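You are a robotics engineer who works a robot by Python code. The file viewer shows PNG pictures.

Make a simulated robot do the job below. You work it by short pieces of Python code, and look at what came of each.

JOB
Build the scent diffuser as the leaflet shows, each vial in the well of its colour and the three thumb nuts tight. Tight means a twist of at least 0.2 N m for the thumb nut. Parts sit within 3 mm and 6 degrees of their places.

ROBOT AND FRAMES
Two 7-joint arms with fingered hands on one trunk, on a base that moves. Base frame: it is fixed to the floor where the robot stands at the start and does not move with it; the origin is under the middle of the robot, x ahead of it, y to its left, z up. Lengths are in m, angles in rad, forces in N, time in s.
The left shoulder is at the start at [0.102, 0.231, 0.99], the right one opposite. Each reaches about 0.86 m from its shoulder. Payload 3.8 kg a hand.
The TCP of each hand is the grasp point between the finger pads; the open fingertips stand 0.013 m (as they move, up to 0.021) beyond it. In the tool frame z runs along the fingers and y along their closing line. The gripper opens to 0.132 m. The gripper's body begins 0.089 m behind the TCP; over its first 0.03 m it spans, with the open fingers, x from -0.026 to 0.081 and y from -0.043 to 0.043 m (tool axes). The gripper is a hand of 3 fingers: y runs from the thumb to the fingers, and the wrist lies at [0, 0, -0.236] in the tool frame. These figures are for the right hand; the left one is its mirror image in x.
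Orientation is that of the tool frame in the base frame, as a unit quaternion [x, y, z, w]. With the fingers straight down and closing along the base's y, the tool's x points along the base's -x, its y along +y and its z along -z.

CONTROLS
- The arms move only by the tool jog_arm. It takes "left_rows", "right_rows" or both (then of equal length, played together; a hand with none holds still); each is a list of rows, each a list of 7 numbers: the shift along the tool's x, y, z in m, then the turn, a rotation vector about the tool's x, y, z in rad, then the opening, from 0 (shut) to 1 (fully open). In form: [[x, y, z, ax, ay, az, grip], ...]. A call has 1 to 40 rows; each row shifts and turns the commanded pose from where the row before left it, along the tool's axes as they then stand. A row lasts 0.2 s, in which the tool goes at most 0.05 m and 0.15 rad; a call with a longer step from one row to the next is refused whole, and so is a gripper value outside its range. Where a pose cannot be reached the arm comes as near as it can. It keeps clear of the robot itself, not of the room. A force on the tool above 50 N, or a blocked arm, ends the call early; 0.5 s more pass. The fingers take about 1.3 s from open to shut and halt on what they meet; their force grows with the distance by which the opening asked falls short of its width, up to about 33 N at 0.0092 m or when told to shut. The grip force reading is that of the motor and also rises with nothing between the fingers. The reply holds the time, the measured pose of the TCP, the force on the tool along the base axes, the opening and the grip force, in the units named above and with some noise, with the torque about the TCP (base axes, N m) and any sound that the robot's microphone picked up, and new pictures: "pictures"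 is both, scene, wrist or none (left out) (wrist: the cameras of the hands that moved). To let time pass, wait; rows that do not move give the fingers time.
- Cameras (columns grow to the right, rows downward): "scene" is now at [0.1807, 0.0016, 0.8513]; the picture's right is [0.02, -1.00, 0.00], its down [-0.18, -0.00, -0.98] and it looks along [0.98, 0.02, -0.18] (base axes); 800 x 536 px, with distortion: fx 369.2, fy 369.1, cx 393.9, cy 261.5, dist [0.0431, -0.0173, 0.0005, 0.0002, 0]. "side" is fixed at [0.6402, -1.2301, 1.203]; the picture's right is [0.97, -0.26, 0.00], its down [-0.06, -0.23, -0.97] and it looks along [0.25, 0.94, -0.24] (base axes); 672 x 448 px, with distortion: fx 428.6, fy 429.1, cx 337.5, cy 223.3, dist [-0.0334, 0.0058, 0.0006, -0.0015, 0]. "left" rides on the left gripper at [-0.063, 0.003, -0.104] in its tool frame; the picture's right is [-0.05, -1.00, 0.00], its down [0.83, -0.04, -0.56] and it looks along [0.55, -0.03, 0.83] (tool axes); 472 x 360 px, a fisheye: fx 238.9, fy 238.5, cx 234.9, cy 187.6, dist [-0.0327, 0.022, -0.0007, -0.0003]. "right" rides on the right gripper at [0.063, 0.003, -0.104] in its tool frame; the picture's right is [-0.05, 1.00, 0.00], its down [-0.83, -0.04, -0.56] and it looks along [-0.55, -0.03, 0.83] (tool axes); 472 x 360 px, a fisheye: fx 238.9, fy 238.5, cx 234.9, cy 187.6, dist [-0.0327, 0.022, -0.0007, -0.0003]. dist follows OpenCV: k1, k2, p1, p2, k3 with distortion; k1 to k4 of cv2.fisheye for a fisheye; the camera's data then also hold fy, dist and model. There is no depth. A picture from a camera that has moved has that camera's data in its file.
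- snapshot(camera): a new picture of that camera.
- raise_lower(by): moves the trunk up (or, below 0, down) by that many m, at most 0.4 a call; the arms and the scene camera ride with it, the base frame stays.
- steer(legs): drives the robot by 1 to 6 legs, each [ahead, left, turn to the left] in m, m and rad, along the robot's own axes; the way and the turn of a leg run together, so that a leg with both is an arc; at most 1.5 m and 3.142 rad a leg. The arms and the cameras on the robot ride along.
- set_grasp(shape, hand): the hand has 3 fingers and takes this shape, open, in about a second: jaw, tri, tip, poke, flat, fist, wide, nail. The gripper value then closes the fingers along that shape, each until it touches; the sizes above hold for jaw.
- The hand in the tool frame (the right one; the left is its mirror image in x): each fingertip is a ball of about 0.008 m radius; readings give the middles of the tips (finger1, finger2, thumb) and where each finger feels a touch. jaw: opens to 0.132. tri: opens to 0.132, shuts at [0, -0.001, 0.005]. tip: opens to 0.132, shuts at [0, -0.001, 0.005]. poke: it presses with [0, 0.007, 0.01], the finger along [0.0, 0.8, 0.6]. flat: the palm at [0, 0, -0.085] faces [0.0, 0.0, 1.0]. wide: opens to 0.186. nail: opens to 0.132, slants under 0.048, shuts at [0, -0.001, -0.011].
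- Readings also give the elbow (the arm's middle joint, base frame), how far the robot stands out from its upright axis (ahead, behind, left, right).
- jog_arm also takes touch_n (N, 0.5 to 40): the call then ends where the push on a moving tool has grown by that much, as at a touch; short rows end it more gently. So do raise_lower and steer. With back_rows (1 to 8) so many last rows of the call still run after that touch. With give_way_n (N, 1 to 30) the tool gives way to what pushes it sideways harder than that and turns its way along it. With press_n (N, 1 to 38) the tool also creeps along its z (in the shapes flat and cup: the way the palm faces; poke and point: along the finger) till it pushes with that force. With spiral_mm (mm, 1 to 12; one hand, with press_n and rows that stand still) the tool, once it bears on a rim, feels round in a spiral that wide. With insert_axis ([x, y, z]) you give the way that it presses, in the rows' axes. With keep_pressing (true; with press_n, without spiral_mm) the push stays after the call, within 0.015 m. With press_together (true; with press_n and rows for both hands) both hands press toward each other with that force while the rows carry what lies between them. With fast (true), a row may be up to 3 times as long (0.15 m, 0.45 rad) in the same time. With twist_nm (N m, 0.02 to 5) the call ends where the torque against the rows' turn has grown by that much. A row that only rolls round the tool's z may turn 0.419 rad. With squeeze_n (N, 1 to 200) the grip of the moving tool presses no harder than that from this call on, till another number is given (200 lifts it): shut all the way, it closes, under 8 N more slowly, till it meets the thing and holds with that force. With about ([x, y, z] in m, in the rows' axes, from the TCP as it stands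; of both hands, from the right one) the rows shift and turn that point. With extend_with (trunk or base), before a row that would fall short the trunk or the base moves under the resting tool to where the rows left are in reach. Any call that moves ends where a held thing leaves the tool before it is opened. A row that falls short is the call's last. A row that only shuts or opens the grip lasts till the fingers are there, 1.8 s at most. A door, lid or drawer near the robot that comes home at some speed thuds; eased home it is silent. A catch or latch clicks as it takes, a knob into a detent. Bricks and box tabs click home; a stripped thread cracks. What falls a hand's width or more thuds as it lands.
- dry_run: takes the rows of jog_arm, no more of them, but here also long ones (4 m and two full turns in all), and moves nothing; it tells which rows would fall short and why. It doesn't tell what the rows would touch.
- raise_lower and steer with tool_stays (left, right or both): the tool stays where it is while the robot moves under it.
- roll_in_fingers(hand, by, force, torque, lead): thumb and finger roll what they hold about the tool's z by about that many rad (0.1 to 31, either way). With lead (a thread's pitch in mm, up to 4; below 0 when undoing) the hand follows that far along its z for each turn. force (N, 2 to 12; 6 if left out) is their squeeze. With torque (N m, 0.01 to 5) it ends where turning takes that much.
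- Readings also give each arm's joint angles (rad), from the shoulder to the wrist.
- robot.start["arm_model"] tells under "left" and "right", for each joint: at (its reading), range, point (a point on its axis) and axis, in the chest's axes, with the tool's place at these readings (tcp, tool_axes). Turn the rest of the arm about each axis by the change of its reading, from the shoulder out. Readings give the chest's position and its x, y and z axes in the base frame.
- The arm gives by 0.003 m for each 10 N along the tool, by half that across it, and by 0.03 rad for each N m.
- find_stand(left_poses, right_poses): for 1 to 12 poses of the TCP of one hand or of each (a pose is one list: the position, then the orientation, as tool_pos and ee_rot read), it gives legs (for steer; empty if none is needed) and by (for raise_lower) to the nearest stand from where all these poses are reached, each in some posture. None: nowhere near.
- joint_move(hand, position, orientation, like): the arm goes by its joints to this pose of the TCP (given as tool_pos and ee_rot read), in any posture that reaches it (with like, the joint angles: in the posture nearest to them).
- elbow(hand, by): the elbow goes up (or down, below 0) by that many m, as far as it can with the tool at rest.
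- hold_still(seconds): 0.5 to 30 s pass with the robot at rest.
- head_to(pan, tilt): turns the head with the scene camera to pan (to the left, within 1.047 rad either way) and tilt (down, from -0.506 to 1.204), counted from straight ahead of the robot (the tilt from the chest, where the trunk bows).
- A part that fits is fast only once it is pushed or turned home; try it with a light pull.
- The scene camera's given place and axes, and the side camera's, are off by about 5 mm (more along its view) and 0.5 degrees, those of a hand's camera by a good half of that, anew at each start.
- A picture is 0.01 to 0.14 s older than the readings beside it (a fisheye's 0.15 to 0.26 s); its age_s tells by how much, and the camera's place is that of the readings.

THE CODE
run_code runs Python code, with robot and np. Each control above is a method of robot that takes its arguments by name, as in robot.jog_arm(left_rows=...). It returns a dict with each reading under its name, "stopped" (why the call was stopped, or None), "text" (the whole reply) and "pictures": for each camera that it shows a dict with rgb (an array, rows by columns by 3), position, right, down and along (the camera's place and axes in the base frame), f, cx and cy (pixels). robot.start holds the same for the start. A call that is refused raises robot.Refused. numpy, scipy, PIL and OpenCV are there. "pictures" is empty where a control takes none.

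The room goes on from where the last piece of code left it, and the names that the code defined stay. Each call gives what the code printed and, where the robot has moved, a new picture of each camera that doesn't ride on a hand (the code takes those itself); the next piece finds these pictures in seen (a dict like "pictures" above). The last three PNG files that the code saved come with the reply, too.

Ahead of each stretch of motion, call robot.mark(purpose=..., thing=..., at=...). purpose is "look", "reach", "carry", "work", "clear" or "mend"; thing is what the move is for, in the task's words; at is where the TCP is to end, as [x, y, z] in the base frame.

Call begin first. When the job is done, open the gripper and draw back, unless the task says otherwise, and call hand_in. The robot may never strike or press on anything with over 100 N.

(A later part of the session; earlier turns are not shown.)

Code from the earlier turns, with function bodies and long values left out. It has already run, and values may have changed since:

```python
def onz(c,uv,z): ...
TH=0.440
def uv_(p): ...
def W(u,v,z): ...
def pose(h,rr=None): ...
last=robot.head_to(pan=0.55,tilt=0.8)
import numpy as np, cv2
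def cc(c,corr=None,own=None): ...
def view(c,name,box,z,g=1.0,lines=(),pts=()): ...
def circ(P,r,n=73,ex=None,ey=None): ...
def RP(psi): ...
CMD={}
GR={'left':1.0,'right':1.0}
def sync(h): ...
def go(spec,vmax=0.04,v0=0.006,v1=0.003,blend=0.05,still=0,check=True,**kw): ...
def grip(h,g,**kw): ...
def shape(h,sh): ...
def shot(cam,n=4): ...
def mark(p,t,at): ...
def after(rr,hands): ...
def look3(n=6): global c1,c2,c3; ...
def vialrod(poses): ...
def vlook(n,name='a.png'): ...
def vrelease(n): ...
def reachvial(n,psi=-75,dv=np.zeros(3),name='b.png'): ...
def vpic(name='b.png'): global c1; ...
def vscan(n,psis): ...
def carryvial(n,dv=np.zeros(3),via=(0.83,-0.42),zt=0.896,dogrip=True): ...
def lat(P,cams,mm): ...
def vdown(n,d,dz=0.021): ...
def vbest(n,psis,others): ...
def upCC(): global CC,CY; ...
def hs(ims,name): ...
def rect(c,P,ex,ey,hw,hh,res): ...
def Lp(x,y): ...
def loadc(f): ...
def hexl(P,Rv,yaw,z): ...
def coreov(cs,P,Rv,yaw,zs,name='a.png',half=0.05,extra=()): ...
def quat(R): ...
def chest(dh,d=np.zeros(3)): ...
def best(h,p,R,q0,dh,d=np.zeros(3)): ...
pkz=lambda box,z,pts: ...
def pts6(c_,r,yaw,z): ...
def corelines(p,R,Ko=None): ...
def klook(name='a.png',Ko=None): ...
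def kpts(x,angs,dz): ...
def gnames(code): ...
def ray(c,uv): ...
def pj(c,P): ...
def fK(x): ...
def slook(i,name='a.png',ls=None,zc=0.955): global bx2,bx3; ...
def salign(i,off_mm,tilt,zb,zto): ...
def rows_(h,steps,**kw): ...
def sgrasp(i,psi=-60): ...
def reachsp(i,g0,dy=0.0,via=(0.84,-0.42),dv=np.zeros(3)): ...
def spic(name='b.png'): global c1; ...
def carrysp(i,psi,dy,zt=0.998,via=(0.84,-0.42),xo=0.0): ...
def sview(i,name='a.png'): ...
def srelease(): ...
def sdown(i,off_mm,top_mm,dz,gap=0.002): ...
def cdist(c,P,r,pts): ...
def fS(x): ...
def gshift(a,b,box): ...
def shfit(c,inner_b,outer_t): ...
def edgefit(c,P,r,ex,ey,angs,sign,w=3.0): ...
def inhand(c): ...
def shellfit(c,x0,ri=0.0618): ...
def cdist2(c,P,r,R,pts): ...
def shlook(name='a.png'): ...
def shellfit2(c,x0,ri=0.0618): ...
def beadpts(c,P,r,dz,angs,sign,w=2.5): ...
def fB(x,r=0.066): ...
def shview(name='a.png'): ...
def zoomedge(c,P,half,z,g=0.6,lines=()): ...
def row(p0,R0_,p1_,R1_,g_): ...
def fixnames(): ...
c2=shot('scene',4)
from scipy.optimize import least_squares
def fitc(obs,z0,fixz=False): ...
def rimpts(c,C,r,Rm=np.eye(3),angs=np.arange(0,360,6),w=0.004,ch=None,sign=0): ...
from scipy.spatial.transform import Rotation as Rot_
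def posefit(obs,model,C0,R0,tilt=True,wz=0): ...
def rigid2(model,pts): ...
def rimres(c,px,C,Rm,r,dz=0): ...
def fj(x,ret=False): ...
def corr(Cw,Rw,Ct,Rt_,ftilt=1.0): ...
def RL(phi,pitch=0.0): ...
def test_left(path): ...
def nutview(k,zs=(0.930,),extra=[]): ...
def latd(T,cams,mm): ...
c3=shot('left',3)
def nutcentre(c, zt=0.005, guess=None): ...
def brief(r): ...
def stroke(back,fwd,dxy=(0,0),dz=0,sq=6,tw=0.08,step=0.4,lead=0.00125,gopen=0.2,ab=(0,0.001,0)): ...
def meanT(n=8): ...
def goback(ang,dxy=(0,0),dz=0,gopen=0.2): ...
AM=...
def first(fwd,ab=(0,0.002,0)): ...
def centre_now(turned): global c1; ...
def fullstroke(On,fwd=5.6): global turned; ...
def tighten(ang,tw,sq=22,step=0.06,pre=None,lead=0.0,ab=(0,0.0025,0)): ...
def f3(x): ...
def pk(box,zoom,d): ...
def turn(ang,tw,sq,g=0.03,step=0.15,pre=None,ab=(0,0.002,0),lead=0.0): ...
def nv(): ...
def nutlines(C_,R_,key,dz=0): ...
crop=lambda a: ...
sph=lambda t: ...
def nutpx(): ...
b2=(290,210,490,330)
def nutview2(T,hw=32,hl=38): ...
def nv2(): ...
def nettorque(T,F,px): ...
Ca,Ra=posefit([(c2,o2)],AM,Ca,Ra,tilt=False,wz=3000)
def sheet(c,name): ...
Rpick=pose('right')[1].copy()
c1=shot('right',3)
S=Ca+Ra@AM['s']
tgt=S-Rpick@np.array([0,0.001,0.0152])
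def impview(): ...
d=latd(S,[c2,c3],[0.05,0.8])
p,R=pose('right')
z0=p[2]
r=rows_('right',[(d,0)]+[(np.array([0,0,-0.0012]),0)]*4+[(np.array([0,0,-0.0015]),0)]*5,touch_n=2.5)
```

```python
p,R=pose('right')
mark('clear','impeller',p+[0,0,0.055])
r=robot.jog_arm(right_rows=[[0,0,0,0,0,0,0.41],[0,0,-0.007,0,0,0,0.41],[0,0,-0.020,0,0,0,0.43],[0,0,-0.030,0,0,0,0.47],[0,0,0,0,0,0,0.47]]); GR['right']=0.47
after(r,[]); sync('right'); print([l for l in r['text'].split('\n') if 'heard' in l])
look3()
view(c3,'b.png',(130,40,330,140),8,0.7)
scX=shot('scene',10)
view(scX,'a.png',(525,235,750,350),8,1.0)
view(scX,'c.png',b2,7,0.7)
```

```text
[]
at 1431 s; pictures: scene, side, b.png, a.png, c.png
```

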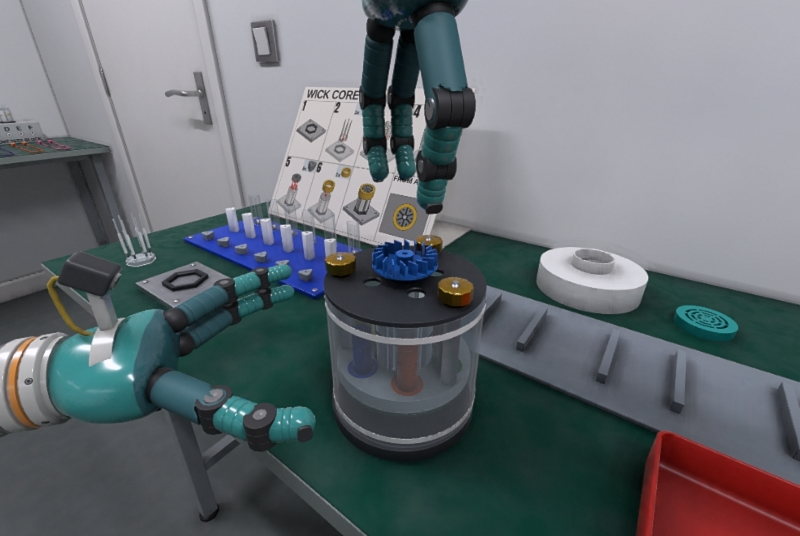

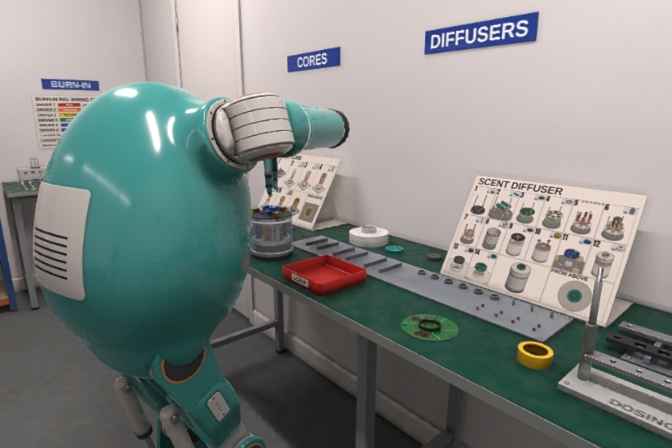

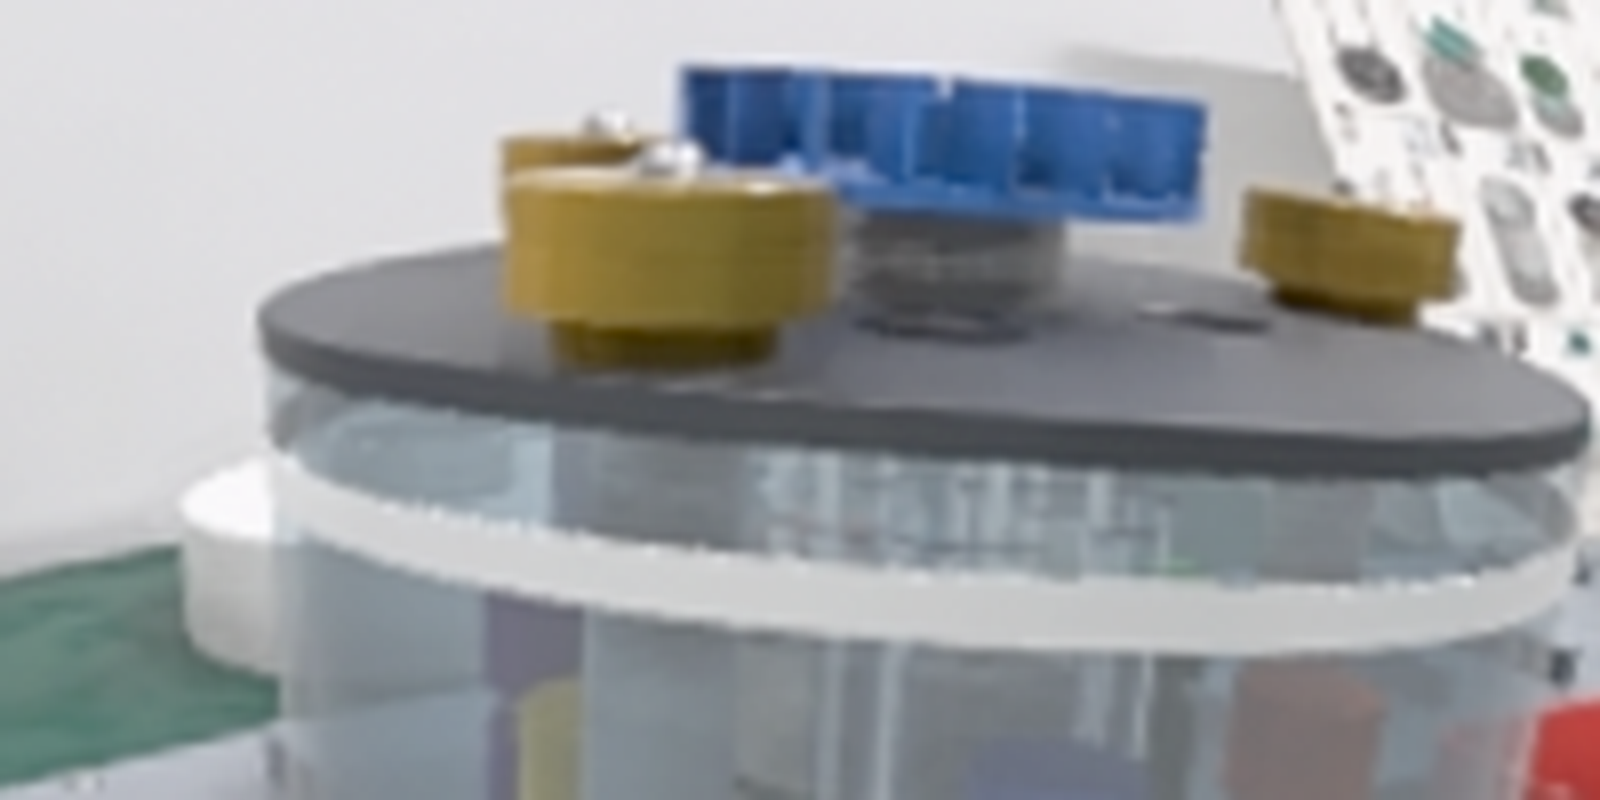

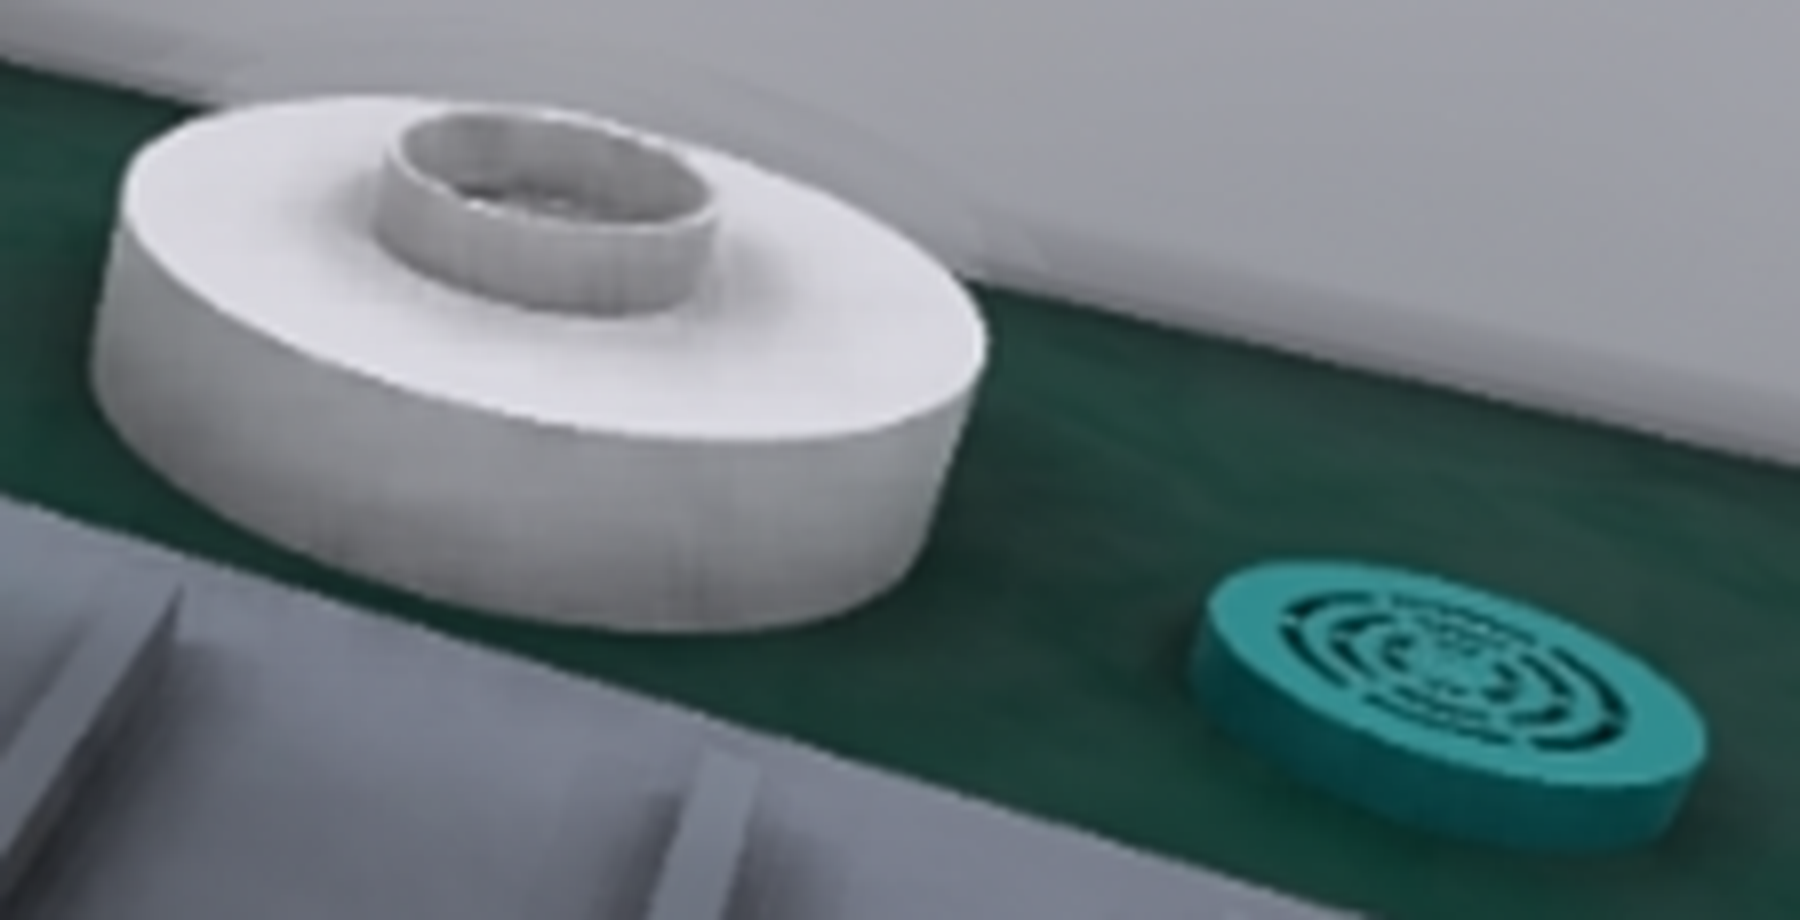

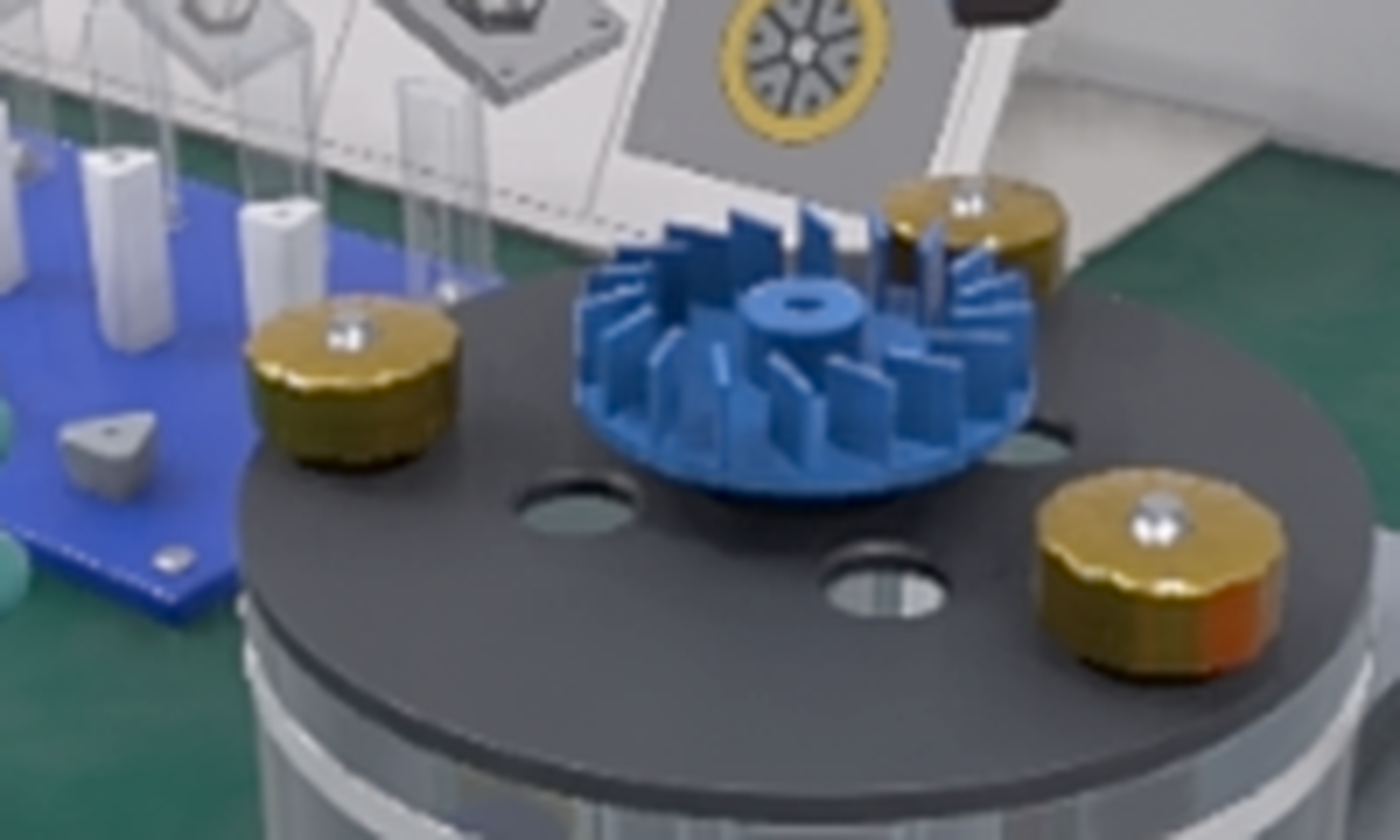

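```python
bx=(525,235,750,350)
def circres(c,px,C,r_):
    P=onz(cc(c),px,C[2]).reshape(-1,3)
    a=np.arctan2(P[:,1]-C[1],P[:,0]-C[0])
    out=[]
    th=np.linspace(0,2*np.pi,721)
    Q=pj(c,np.array(C)+r_*np.c_[np.cos(th),np.sin(th),0*th])
    for q,P_ in zip(px,P):
        d=np.linalg.norm(Q-q,axis=1); i=d.argmin(); t=Q[min(i+1,720)]-Q[max(i-1,0)]; t/=np.linalg.norm(t)
        out.append(t[0]*(q-Q[i])[1]-t[1]*(q-Q[i])[0])
    return np.array(out)
P_=lambda l:np.array(pkz(bx,8,l))
sb=P_([(92,375),(130,455),(230,528),(400,594),(560,624),(700,633),(830,618),(895,590)])
st=P_([(122,200),(160,272),(280,345),(450,402),(620,434),(760,441),(900,424),(975,380),(988,335),(950,268),(830,195),(400,96),(250,108),(150,150)])
ct=P_([(384,155),(420,118),(500,107),(600,120),(680,155),(718,198),(680,226),(600,232),(500,218),(420,190)])
cbs=P_([(375,228),(420,275),(500,303),(600,317),(680,305),(712,278)])
x0=np.r_[W(1.074,-0.351,0)[:2],0.068,0.817,0.025,0.832]
f=lambda x:np.r_[circres(scX,sb,[x[0],x[1],0.7805],x[2]),circres(scX,st,[x[0],x[1],x[3]],x[2]),circres(scX,ct,[x[0],x[1],x[5]],x[4]),circres(scX,cbs,[x[0],x[1],x[3]],x[4])]
s=least_squares(f,x0,x_scale=1e-3,diff_step=1e-4); xc=s.x
print('cap',uv_(np.r_[xc[:2],0]).round(4),xc[2:].round(4),np.abs(s.fun).max().round(2))
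gt=P_([(1208,605),(1250,570),(1340,561),(1480,585),(1600,640),(1680,695),(1706,740),(1680,775),(1600,787),(1480,770),(1340,720),(1240,660)])
gb=P_([(1193,675),(1240,735),(1350,795),(1480,838),(1580,850),(1660,835)])
f=lambda x:np.r_[circres(scX,gb,[x[0],x[1],0.7805],x[2]),circres(scX,gt,[x[0],x[1],x[3]],x[2])]
s=least_squares(f,np.r_[W(1.056,-0.4905,0)[:2],0.026,0.7926],x_scale=1e-3,diff_step=1e-4); xg=s.x
print('grille',uv_(np.r_[xg[:2],0]).round(4),xg[2:].round(4),np.abs(s.fun).max().round(2))
quat=lambda R:list(map(float,Rot_.from_matrix(R).as_quat()))
CP=np.r_[xc[:2],xc[3]]; GP=np.r_[xg[:2],xg[3]]; FP=W(1.096,-0.616,0.79)
Rq=RP(np.radians(-20))
poses=[list(map(float,P))+quat(Rq) for P in [CP+[0,0,0.015],CP+[0,0,0.08],GP+[0,0,0.003],GP+[0,0,0.08],FP+[0,0,0.0],FP+[0,0,0.08],Ca+[0,0,0.04],Ca+[0,0,0.11]]]
print(robot.find_stand(right_poses=poses)['text'])
print(last['robot x, y, heading'],last['stands out'],last['chest position'],last['chest axes'])
```

```text
Traceback (most recent call last):
  File "code301", line 18, in <lambda>
    f=lambda x:np.r_[circres(scX,sb,[x[0],x[1],0.7805],x[2]),circres(scX,st,[x[0],x[1],x[3]],x[2]),circres(scX,ct,[x[0],x[1],x[5]],x[4]),circres(scX,cbs,[x[0],x[1],x[3]],x[4])]
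                     ~~~~~~~^^^^^^^^^^^^^^^^^^^^^^^^^^^^^^^^
  File "code301", line 3, in circres
    P=onz(cc(c),px,C[2]).reshape(-1,3)
      ~~~^^^^^^^^^^^^^^^
  File "code2", line 29, in onz
    d=ray(c,uv); return c['position']+d*(z-c['position'][2])/d[2]
  File "code133", line 2, in ray
    K=np.array([[c['f'],0,c['cx']],[0,c.get('fy',c['f']),c['cy']],[0,0,1.]]);pt=np.array(uv,float).reshape(1,1,2);dd=np.array(c['dist'],float)
                                                                                ~~~~~~~~~~~~~~~~~~~~~~~~~~^^^^^^^
ValueError: cannot reshape array of size 16 into shape (1,1,2)
at 1431 s; pictures: none, as the robot has not moved
```

```python
def circres(c,px,C,r_):
    out=[]
    th=np.linspace(0,2*np.pi,721)
    Q=pj(c,np.array(C)+r_*np.c_[np.cos(th),np.sin(th),0*th])
    for q in px:
        d=np.linalg.norm(Q-q,axis=1); i=d.argmin(); t=Q[min(i+1,720)]-Q[max(i-1,0)]; t/=np.linalg.norm(t)
        out.append(t[0]*(q-Q[i])[1]-t[1]*(q-Q[i])[0])
    return np.array(out)
f=lambda x:np.r_[circres(scX,sb,[x[0],x[1],0.7805],x[2]),circres(scX,st,[x[0],x[1],x[3]],x[2]),circres(scX,ct,[x[0],x[1],x[5]],x[4]),circres(scX,cbs,[x[0],x[1],x[3]],x[4])]
s=least_squares(f,x0,x_scale=1e-3,diff_step=1e-4); xc=s.x
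print('cap',uv_(np.r_[xc[:2],0]).round(4),xc[2:].round(4),np.abs(s.fun).max().round(2))
gt=P_([(1208,605),(1250,570),(1340,561),(1480,585),(1600,640),(1680,695),(1706,740),(1680,775),(1600,787),(1480,770),(1340,720),(1240,660)])
gb=P_([(1193,675),(1240,735),(1350,795),(1480,838),(1580,850),(1660,835)])
f=lambda x:np.r_[circres(scX,gb,[x[0],x[1],0.7805],x[2]),circres(scX,gt,[x[0],x[1],x[3]],x[2])]
s=least_squares(f,np.r_[W(1.056,-0.4905,0)[:2],0.026,0.7926],x_scale=1e-3,diff_step=1e-4); xg=s.x
print('grille',uv_(np.r_[xg[:2],0]).round(4),xg[2:].round(4),np.abs(s.fun).max().round(2))
quat=lambda R:list(map(float,Rot_.from_matrix(R).as_quat()))
CP=np.r_[xc[:2],xc[3]]; GP=np.r_[xg[:2],xg[3]]; FP=W(1.096,-0.616,0.79)
Rq=RP(np.radians(-20))
poses=[list(map(float,P))+quat(Rq) for P in [CP+[0,0,0.015],CP+[0,0,0.08],GP+[0,0,0.003],GP+[0,0,0.08],FP+[0,0,0.0],FP+[0,0,0.08],Ca+[0,0,0.04],Ca+[0,0,0.11]]]
print(robot.find_stand(right_poses=poses)['text'])
print(last['robot x, y, heading'],last['stands out'],last['chest position'],last['chest axes'])
for n in ['sc2','sc3','sc4','sc5','scK','scW','scX']:
    c=globals()[n]; print(n,uv_(np.array(c['position'])).round(3),round(np.degrees(np.arctan2(c['along'][1],c['along'][0])-TH),1))
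```

```text
cap [ 1.0714 -0.3552  0.    ] [0.0683 0.8173 0.0264 0.8329] 1.26
grille [ 1.0572 -0.4905  0.    ] [0.0298 0.7915] 0.73
legs: [[0.15, 0.0, 0.0], [0.0, 0.0, 0.262]]
by: -0.1
[0.5254, -0.3049, 0.717] [0.509, 0.28, 0.595, 0.31] [0.5203, -0.3095, 1.1718] [[0.7404, 0.645, -0.1889], [-0.6568, 0.754, 0.0], [0.1425, 0.1241, 0.982]]
sc2 [ 0.526 -0.448  1.077] 16.1
sc3 [ 0.648 -0.415  1.077] 16.1
sc4 [ 0.637 -0.489  1.047] -30.7
sc5 [ 0.613 -0.381  1.02 ] 46.6
scK [ 0.612 -0.379  1.019] 47.3
scW [ 0.524 -0.413  1.072] 37.0
scX [ 0.523 -0.413  1.054] 37.0
at 1431 s; pictures: scene, side
```

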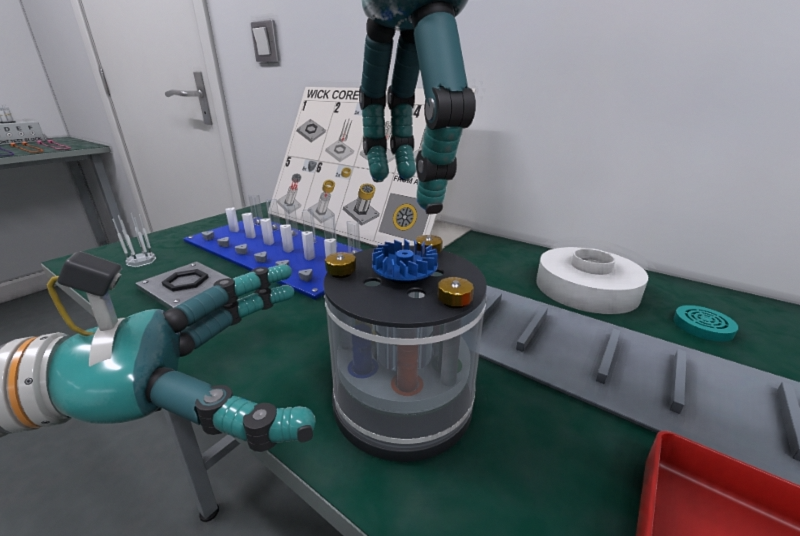

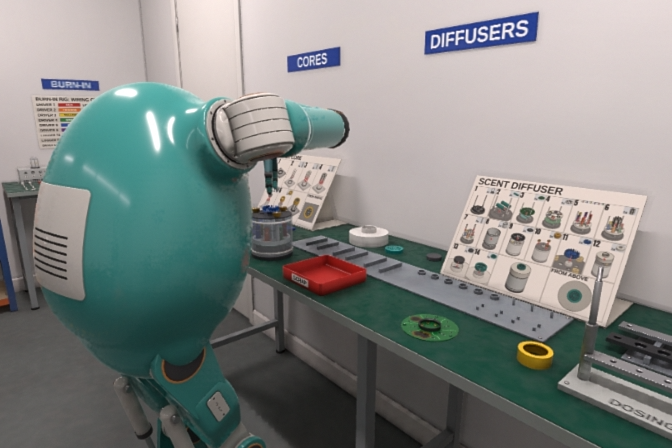

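```python
am=robot.start['arm_model']['right']
print({k:(v if k!='joints' else None) for k,v in am.items()} if isinstance(am,dict) else type(am))
J=am['joints'] if isinstance(am,dict) and 'joints' in am else None
if J: 
    for j in J: print(j)
print(robot.start['chest position'],robot.start['chest axes'])
```

```text
{'at': [2.93477, 1.27898, -1.29189, 1.82771, 2.45463, -2.0101, -0.14608], 'range': [[-1.15192, 2.96706], [-0.40143, 2.56563], [-2.56563, 2.56563], [0.03491, 2.51327], [-2.86234, 2.86234], [-2.00713, 2.00713], [-3.00197, 3.00197]], 'point': [[0.02, -0.1739, 0.0], [0.0242, -0.231, 0.0386], [0.0353, -0.2921, 0.1127], [0.058, -0.4121, 0.3048], [0.048, -0.3392, 0.3721], [0.0214, -0.158, 0.4582], [0.0525, -0.158, 0.4128]], 'axis': [[0.0, -0.9553, 0.2955], [0.9787, -0.0607, -0.1962], [0.1146, -0.6315, 0.7669], [-0.9878, -0.1544, 0.0204], [-0.1312, 0.8954, 0.4255], [0.817, -0.1455, 0.5579], [0.564, 0.0002, -0.8258]], 'slides': [False, False, False, False, False, False, False], 'tcp': [0.1547, -0.1579, 0.263], 'tool_axes': [[-0.8258, 0.0, -0.564], [-0.0001, 1.0, 0.0001], [0.564, 0.0002, -0.8258]]}
[0.0605, 0.0007, 0.9712] [[0.8256, 0.0, -0.5642], [0.0, 1.0, 0.0], [0.5642, 0.0, 0.8256]]
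at 1431 s; pictures: none, as the robot has not moved
```

```python
mark('reach','white cap',CP+[0,0,0.016])
r=robot.steer(legs=[[0.12,0.0,0.2]],tool_stays='left')
after(r,[]); sync('left'); sync('right')
print(r['stopped'],r['robot x, y, heading'],uv_(np.r_[r['robot x, y, heading'][:2],0]),r['chest position'],uv_(pose('left')[0]),uv_(pose('right')[0]),r['left_joint angles'],[l for l in r['text'].split('\n') if 'heard' in l or 'bump' in l])
look3()
view(c2,'a.png',(0,0,800,536),2,0.8,pts=[Ca+Ra@AM[n_] for n_ in ['A','B','C','v1','v4']],lines=[circ(CP,0.0683),circ(CP+[0,0,0.0156],0.0264)])
view(c3,'b.png',(0,0,472,360),2.5,0.8,pts=[Ca+Ra@AM[n_] for n_ in ['A','B','C','v1','v4']])
```

```text
None [0.6073, -0.219, 0.923] [ 0.4562 -0.4568  0.    ] [0.6046, -0.2213, 1.1713] [ 0.6679 -0.2074  0.8744] [ 0.7939 -0.1463  0.9966] [1.121, 1.262, -2.136, 2.135, 1.227, 1.005, 1.105] []
at 1434 s; pictures: scene, side, a.png, b.png
```

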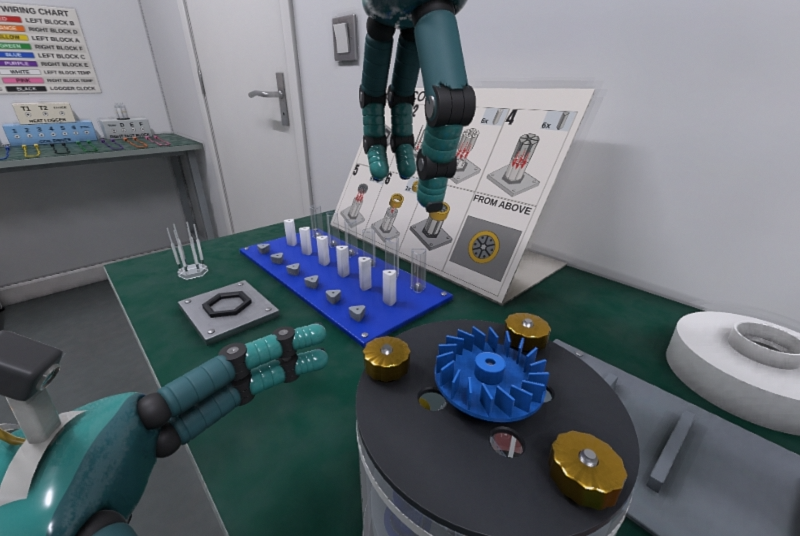

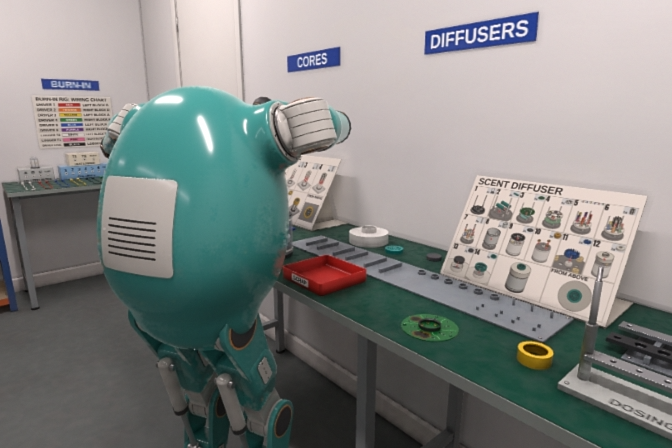

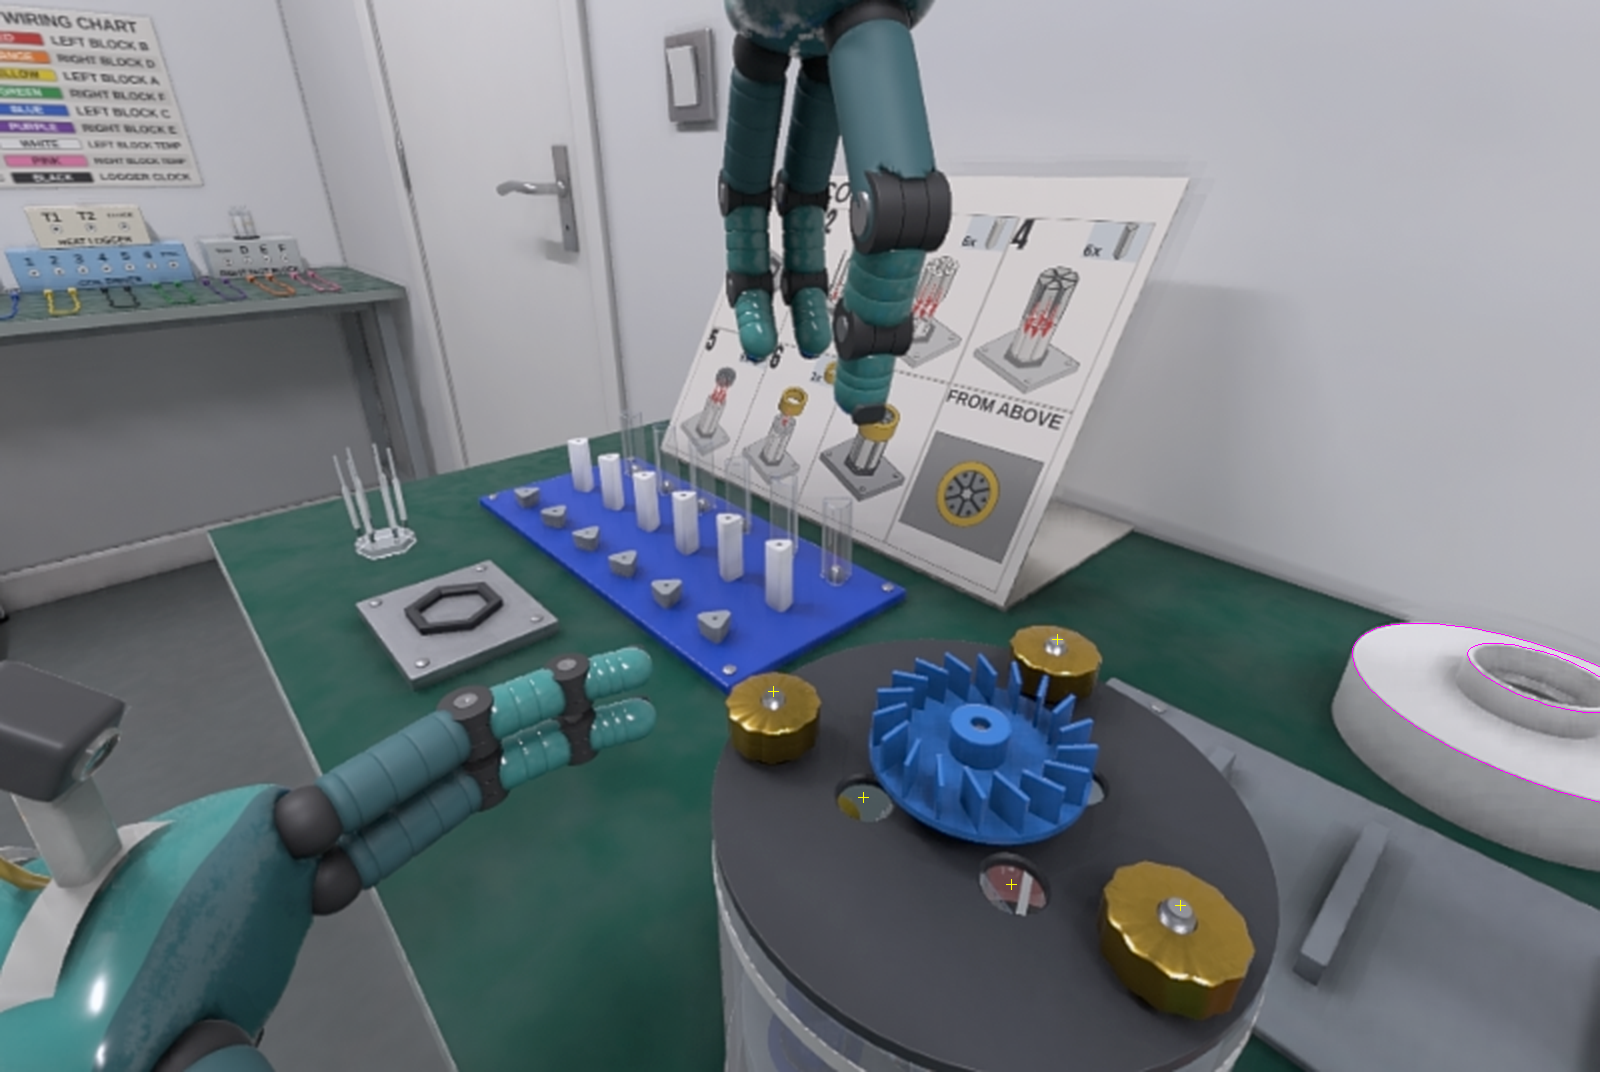

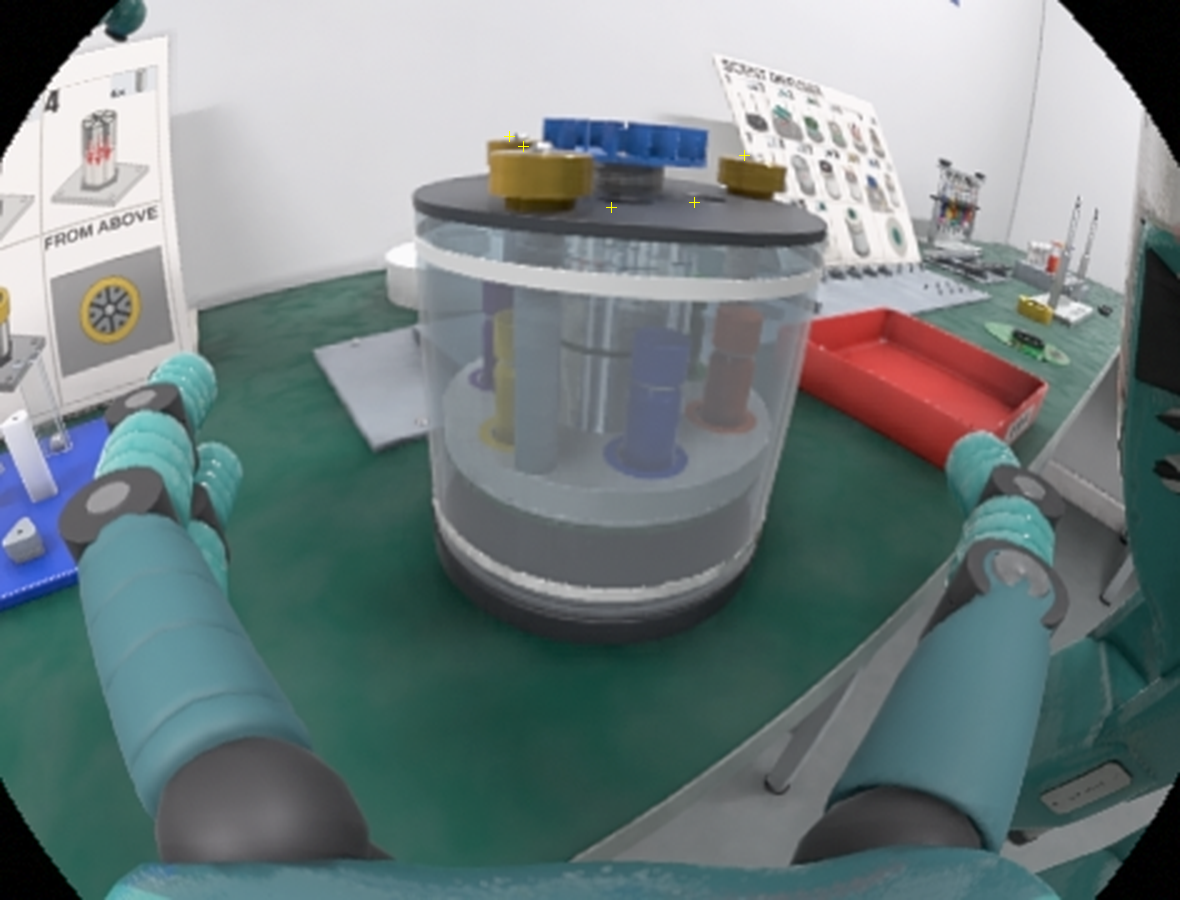

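```python
def dry(spec_rows): pass
Rcap=RP(np.radians(-60))
tgt=CP-Rcap@np.array([0,0.001,0]); tgt[2]=0.868
mark('reach','white cap',tgt)
r=go({'right':[(W(0.97,-0.30,0.975),RP(np.radians(-50)),0.48),(tgt+[0,0,0.04],Rcap,0.49),(tgt,Rcap,0.49)]},vmax=0.04,still=2)
c1=shot('right',3); rtCap=c1; p,R=pose('right')
bb=(100,20,380,270)
view(c1,'a.png',bb,5,1.2,lines=[circ(CP,0.0683),circ(CP+[0,0,0.0156],0.0264)])
view(c1,'b.png',(0,0,472,360),2.5,0.8,lines=[circ(GP,0.0298),circ(FP,0.019)])
```

```text
right uv [ 1.0716 -0.3538  0.8685] err mm [1.  1.9 0.5] mrad [ 1. -1.  6.] gap 0.0635 gf 0.1 F [ 0.5  0.3 -0.7] T [-0.04 -0.01 -0.01] q [1.386, 0.7, -1.023, 1.093, 1.321, -1.569, 0.581]
at 1437 s; pictures: scene, side, a.png, b.png
```

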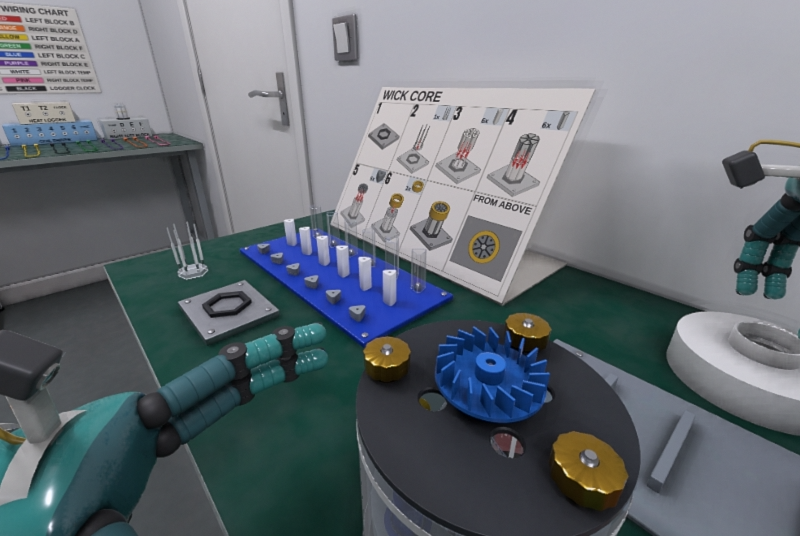

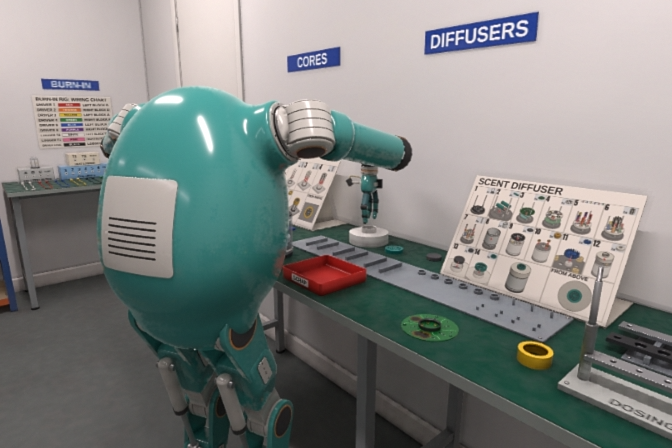

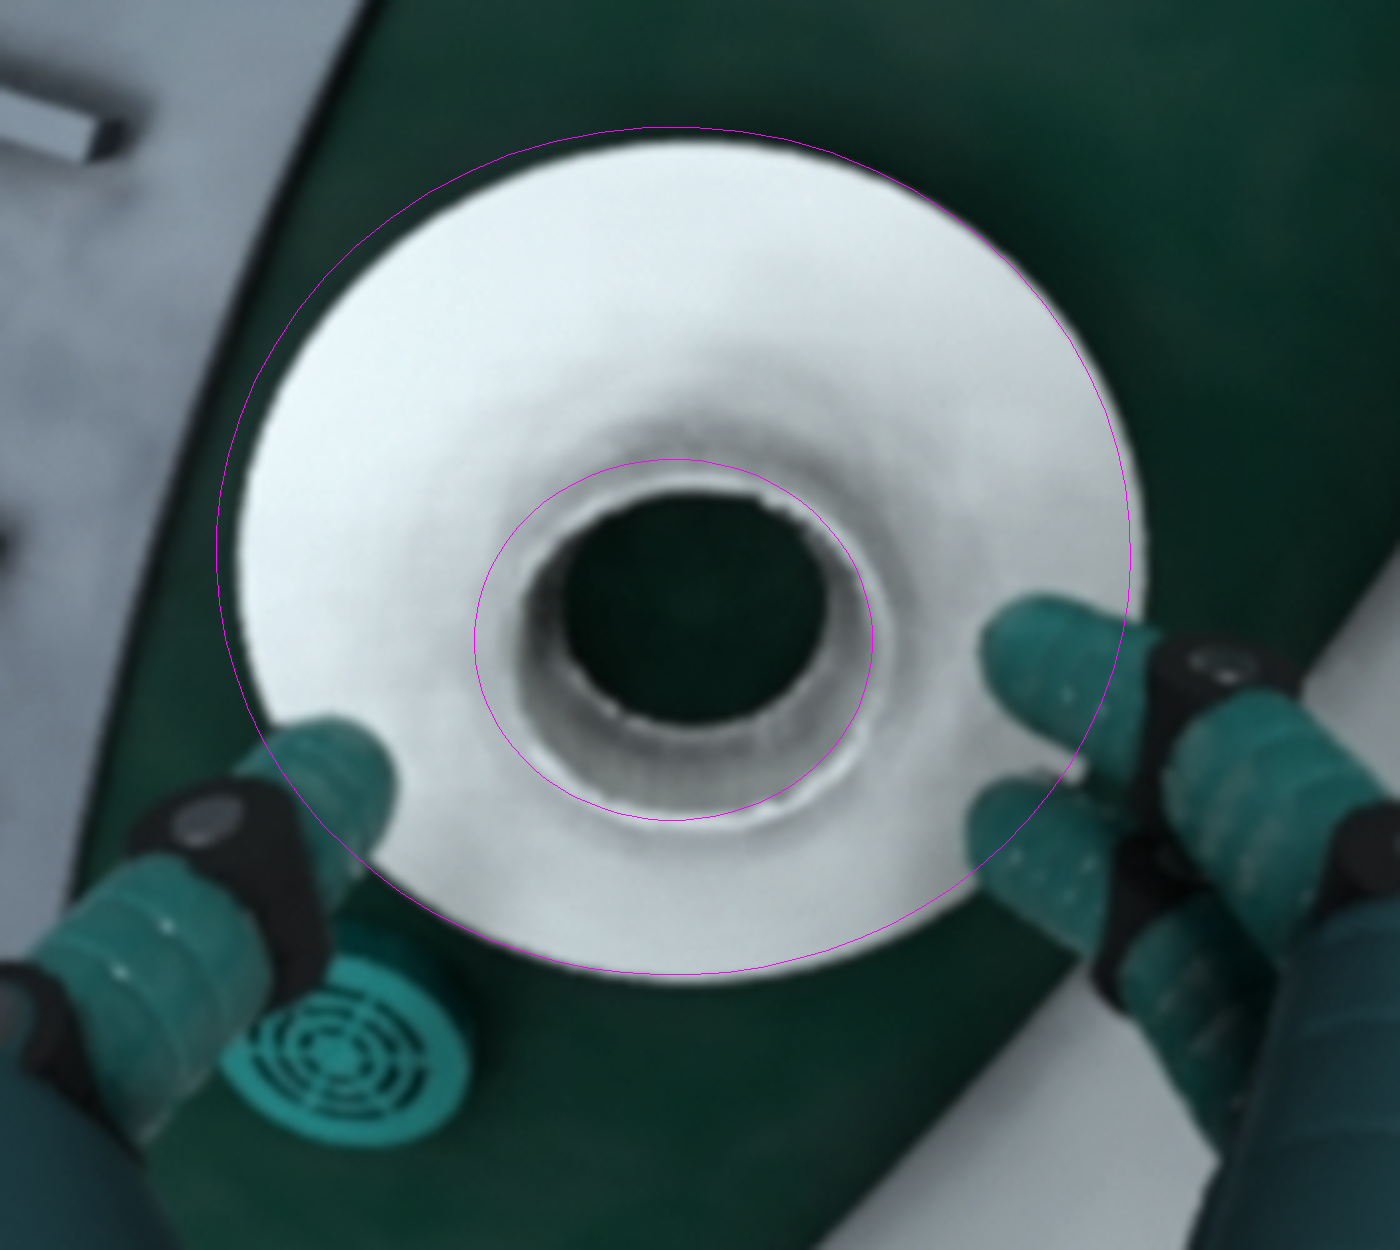

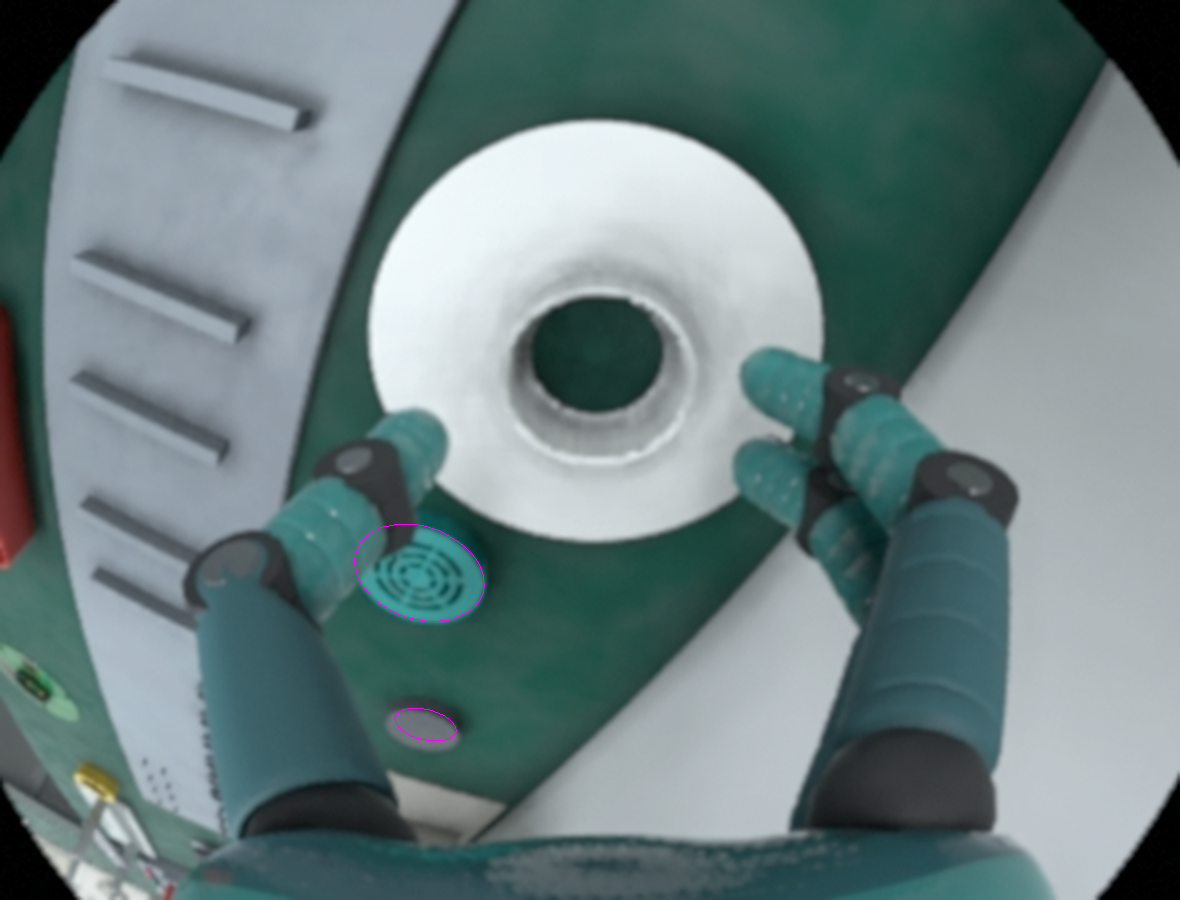

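```python
import inspect
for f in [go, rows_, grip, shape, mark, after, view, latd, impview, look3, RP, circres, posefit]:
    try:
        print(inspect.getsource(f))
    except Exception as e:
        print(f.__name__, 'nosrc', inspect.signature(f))
print(pose('right'), CMD['right'], GR)
```

```text
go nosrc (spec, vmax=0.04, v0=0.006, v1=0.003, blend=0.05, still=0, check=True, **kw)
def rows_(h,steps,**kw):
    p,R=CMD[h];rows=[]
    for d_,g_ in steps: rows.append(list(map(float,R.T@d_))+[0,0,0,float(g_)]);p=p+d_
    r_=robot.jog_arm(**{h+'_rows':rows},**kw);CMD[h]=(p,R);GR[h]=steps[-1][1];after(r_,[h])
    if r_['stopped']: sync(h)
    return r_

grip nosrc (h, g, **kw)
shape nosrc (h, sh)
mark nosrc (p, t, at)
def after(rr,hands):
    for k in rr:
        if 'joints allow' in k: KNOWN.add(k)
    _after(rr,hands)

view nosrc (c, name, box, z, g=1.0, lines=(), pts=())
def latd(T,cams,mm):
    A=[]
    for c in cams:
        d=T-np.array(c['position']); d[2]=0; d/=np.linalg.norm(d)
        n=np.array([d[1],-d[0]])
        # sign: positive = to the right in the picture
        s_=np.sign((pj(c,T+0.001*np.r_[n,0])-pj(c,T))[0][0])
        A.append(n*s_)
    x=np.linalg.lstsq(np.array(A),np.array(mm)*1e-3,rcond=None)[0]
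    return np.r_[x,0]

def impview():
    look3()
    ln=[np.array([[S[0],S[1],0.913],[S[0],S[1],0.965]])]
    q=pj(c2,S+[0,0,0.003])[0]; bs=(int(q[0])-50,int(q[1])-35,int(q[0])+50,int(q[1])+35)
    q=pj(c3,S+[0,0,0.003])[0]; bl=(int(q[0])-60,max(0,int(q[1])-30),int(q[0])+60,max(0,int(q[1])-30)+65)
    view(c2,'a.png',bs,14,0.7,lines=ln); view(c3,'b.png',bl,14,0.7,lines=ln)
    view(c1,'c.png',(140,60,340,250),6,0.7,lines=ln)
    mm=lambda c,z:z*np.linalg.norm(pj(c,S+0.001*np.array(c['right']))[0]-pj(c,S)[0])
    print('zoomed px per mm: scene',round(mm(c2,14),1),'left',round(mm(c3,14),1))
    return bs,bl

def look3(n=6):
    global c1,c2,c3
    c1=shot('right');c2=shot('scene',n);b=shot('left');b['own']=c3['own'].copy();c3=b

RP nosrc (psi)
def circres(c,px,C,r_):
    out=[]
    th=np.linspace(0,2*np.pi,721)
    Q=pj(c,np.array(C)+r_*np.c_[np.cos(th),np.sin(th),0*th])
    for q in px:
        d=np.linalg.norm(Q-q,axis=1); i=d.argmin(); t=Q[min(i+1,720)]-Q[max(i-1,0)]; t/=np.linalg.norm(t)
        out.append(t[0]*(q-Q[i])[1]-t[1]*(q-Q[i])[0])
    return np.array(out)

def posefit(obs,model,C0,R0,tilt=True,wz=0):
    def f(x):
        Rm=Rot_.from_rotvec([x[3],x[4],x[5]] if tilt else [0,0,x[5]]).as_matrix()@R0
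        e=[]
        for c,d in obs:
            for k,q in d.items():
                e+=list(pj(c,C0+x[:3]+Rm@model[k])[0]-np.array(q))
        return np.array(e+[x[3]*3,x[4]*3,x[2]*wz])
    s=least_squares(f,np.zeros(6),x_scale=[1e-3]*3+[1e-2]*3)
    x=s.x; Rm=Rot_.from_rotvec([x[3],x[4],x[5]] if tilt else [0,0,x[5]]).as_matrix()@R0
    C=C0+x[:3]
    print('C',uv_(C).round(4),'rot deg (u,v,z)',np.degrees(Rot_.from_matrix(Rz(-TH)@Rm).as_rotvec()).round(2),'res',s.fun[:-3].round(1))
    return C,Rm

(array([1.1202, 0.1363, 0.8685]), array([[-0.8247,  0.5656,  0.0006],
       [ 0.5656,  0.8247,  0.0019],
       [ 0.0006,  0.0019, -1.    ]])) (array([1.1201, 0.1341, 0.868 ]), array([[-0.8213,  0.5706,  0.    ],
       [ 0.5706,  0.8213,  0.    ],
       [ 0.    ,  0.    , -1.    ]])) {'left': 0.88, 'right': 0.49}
at 1437 s; pictures: none, as the robot has not moved
```

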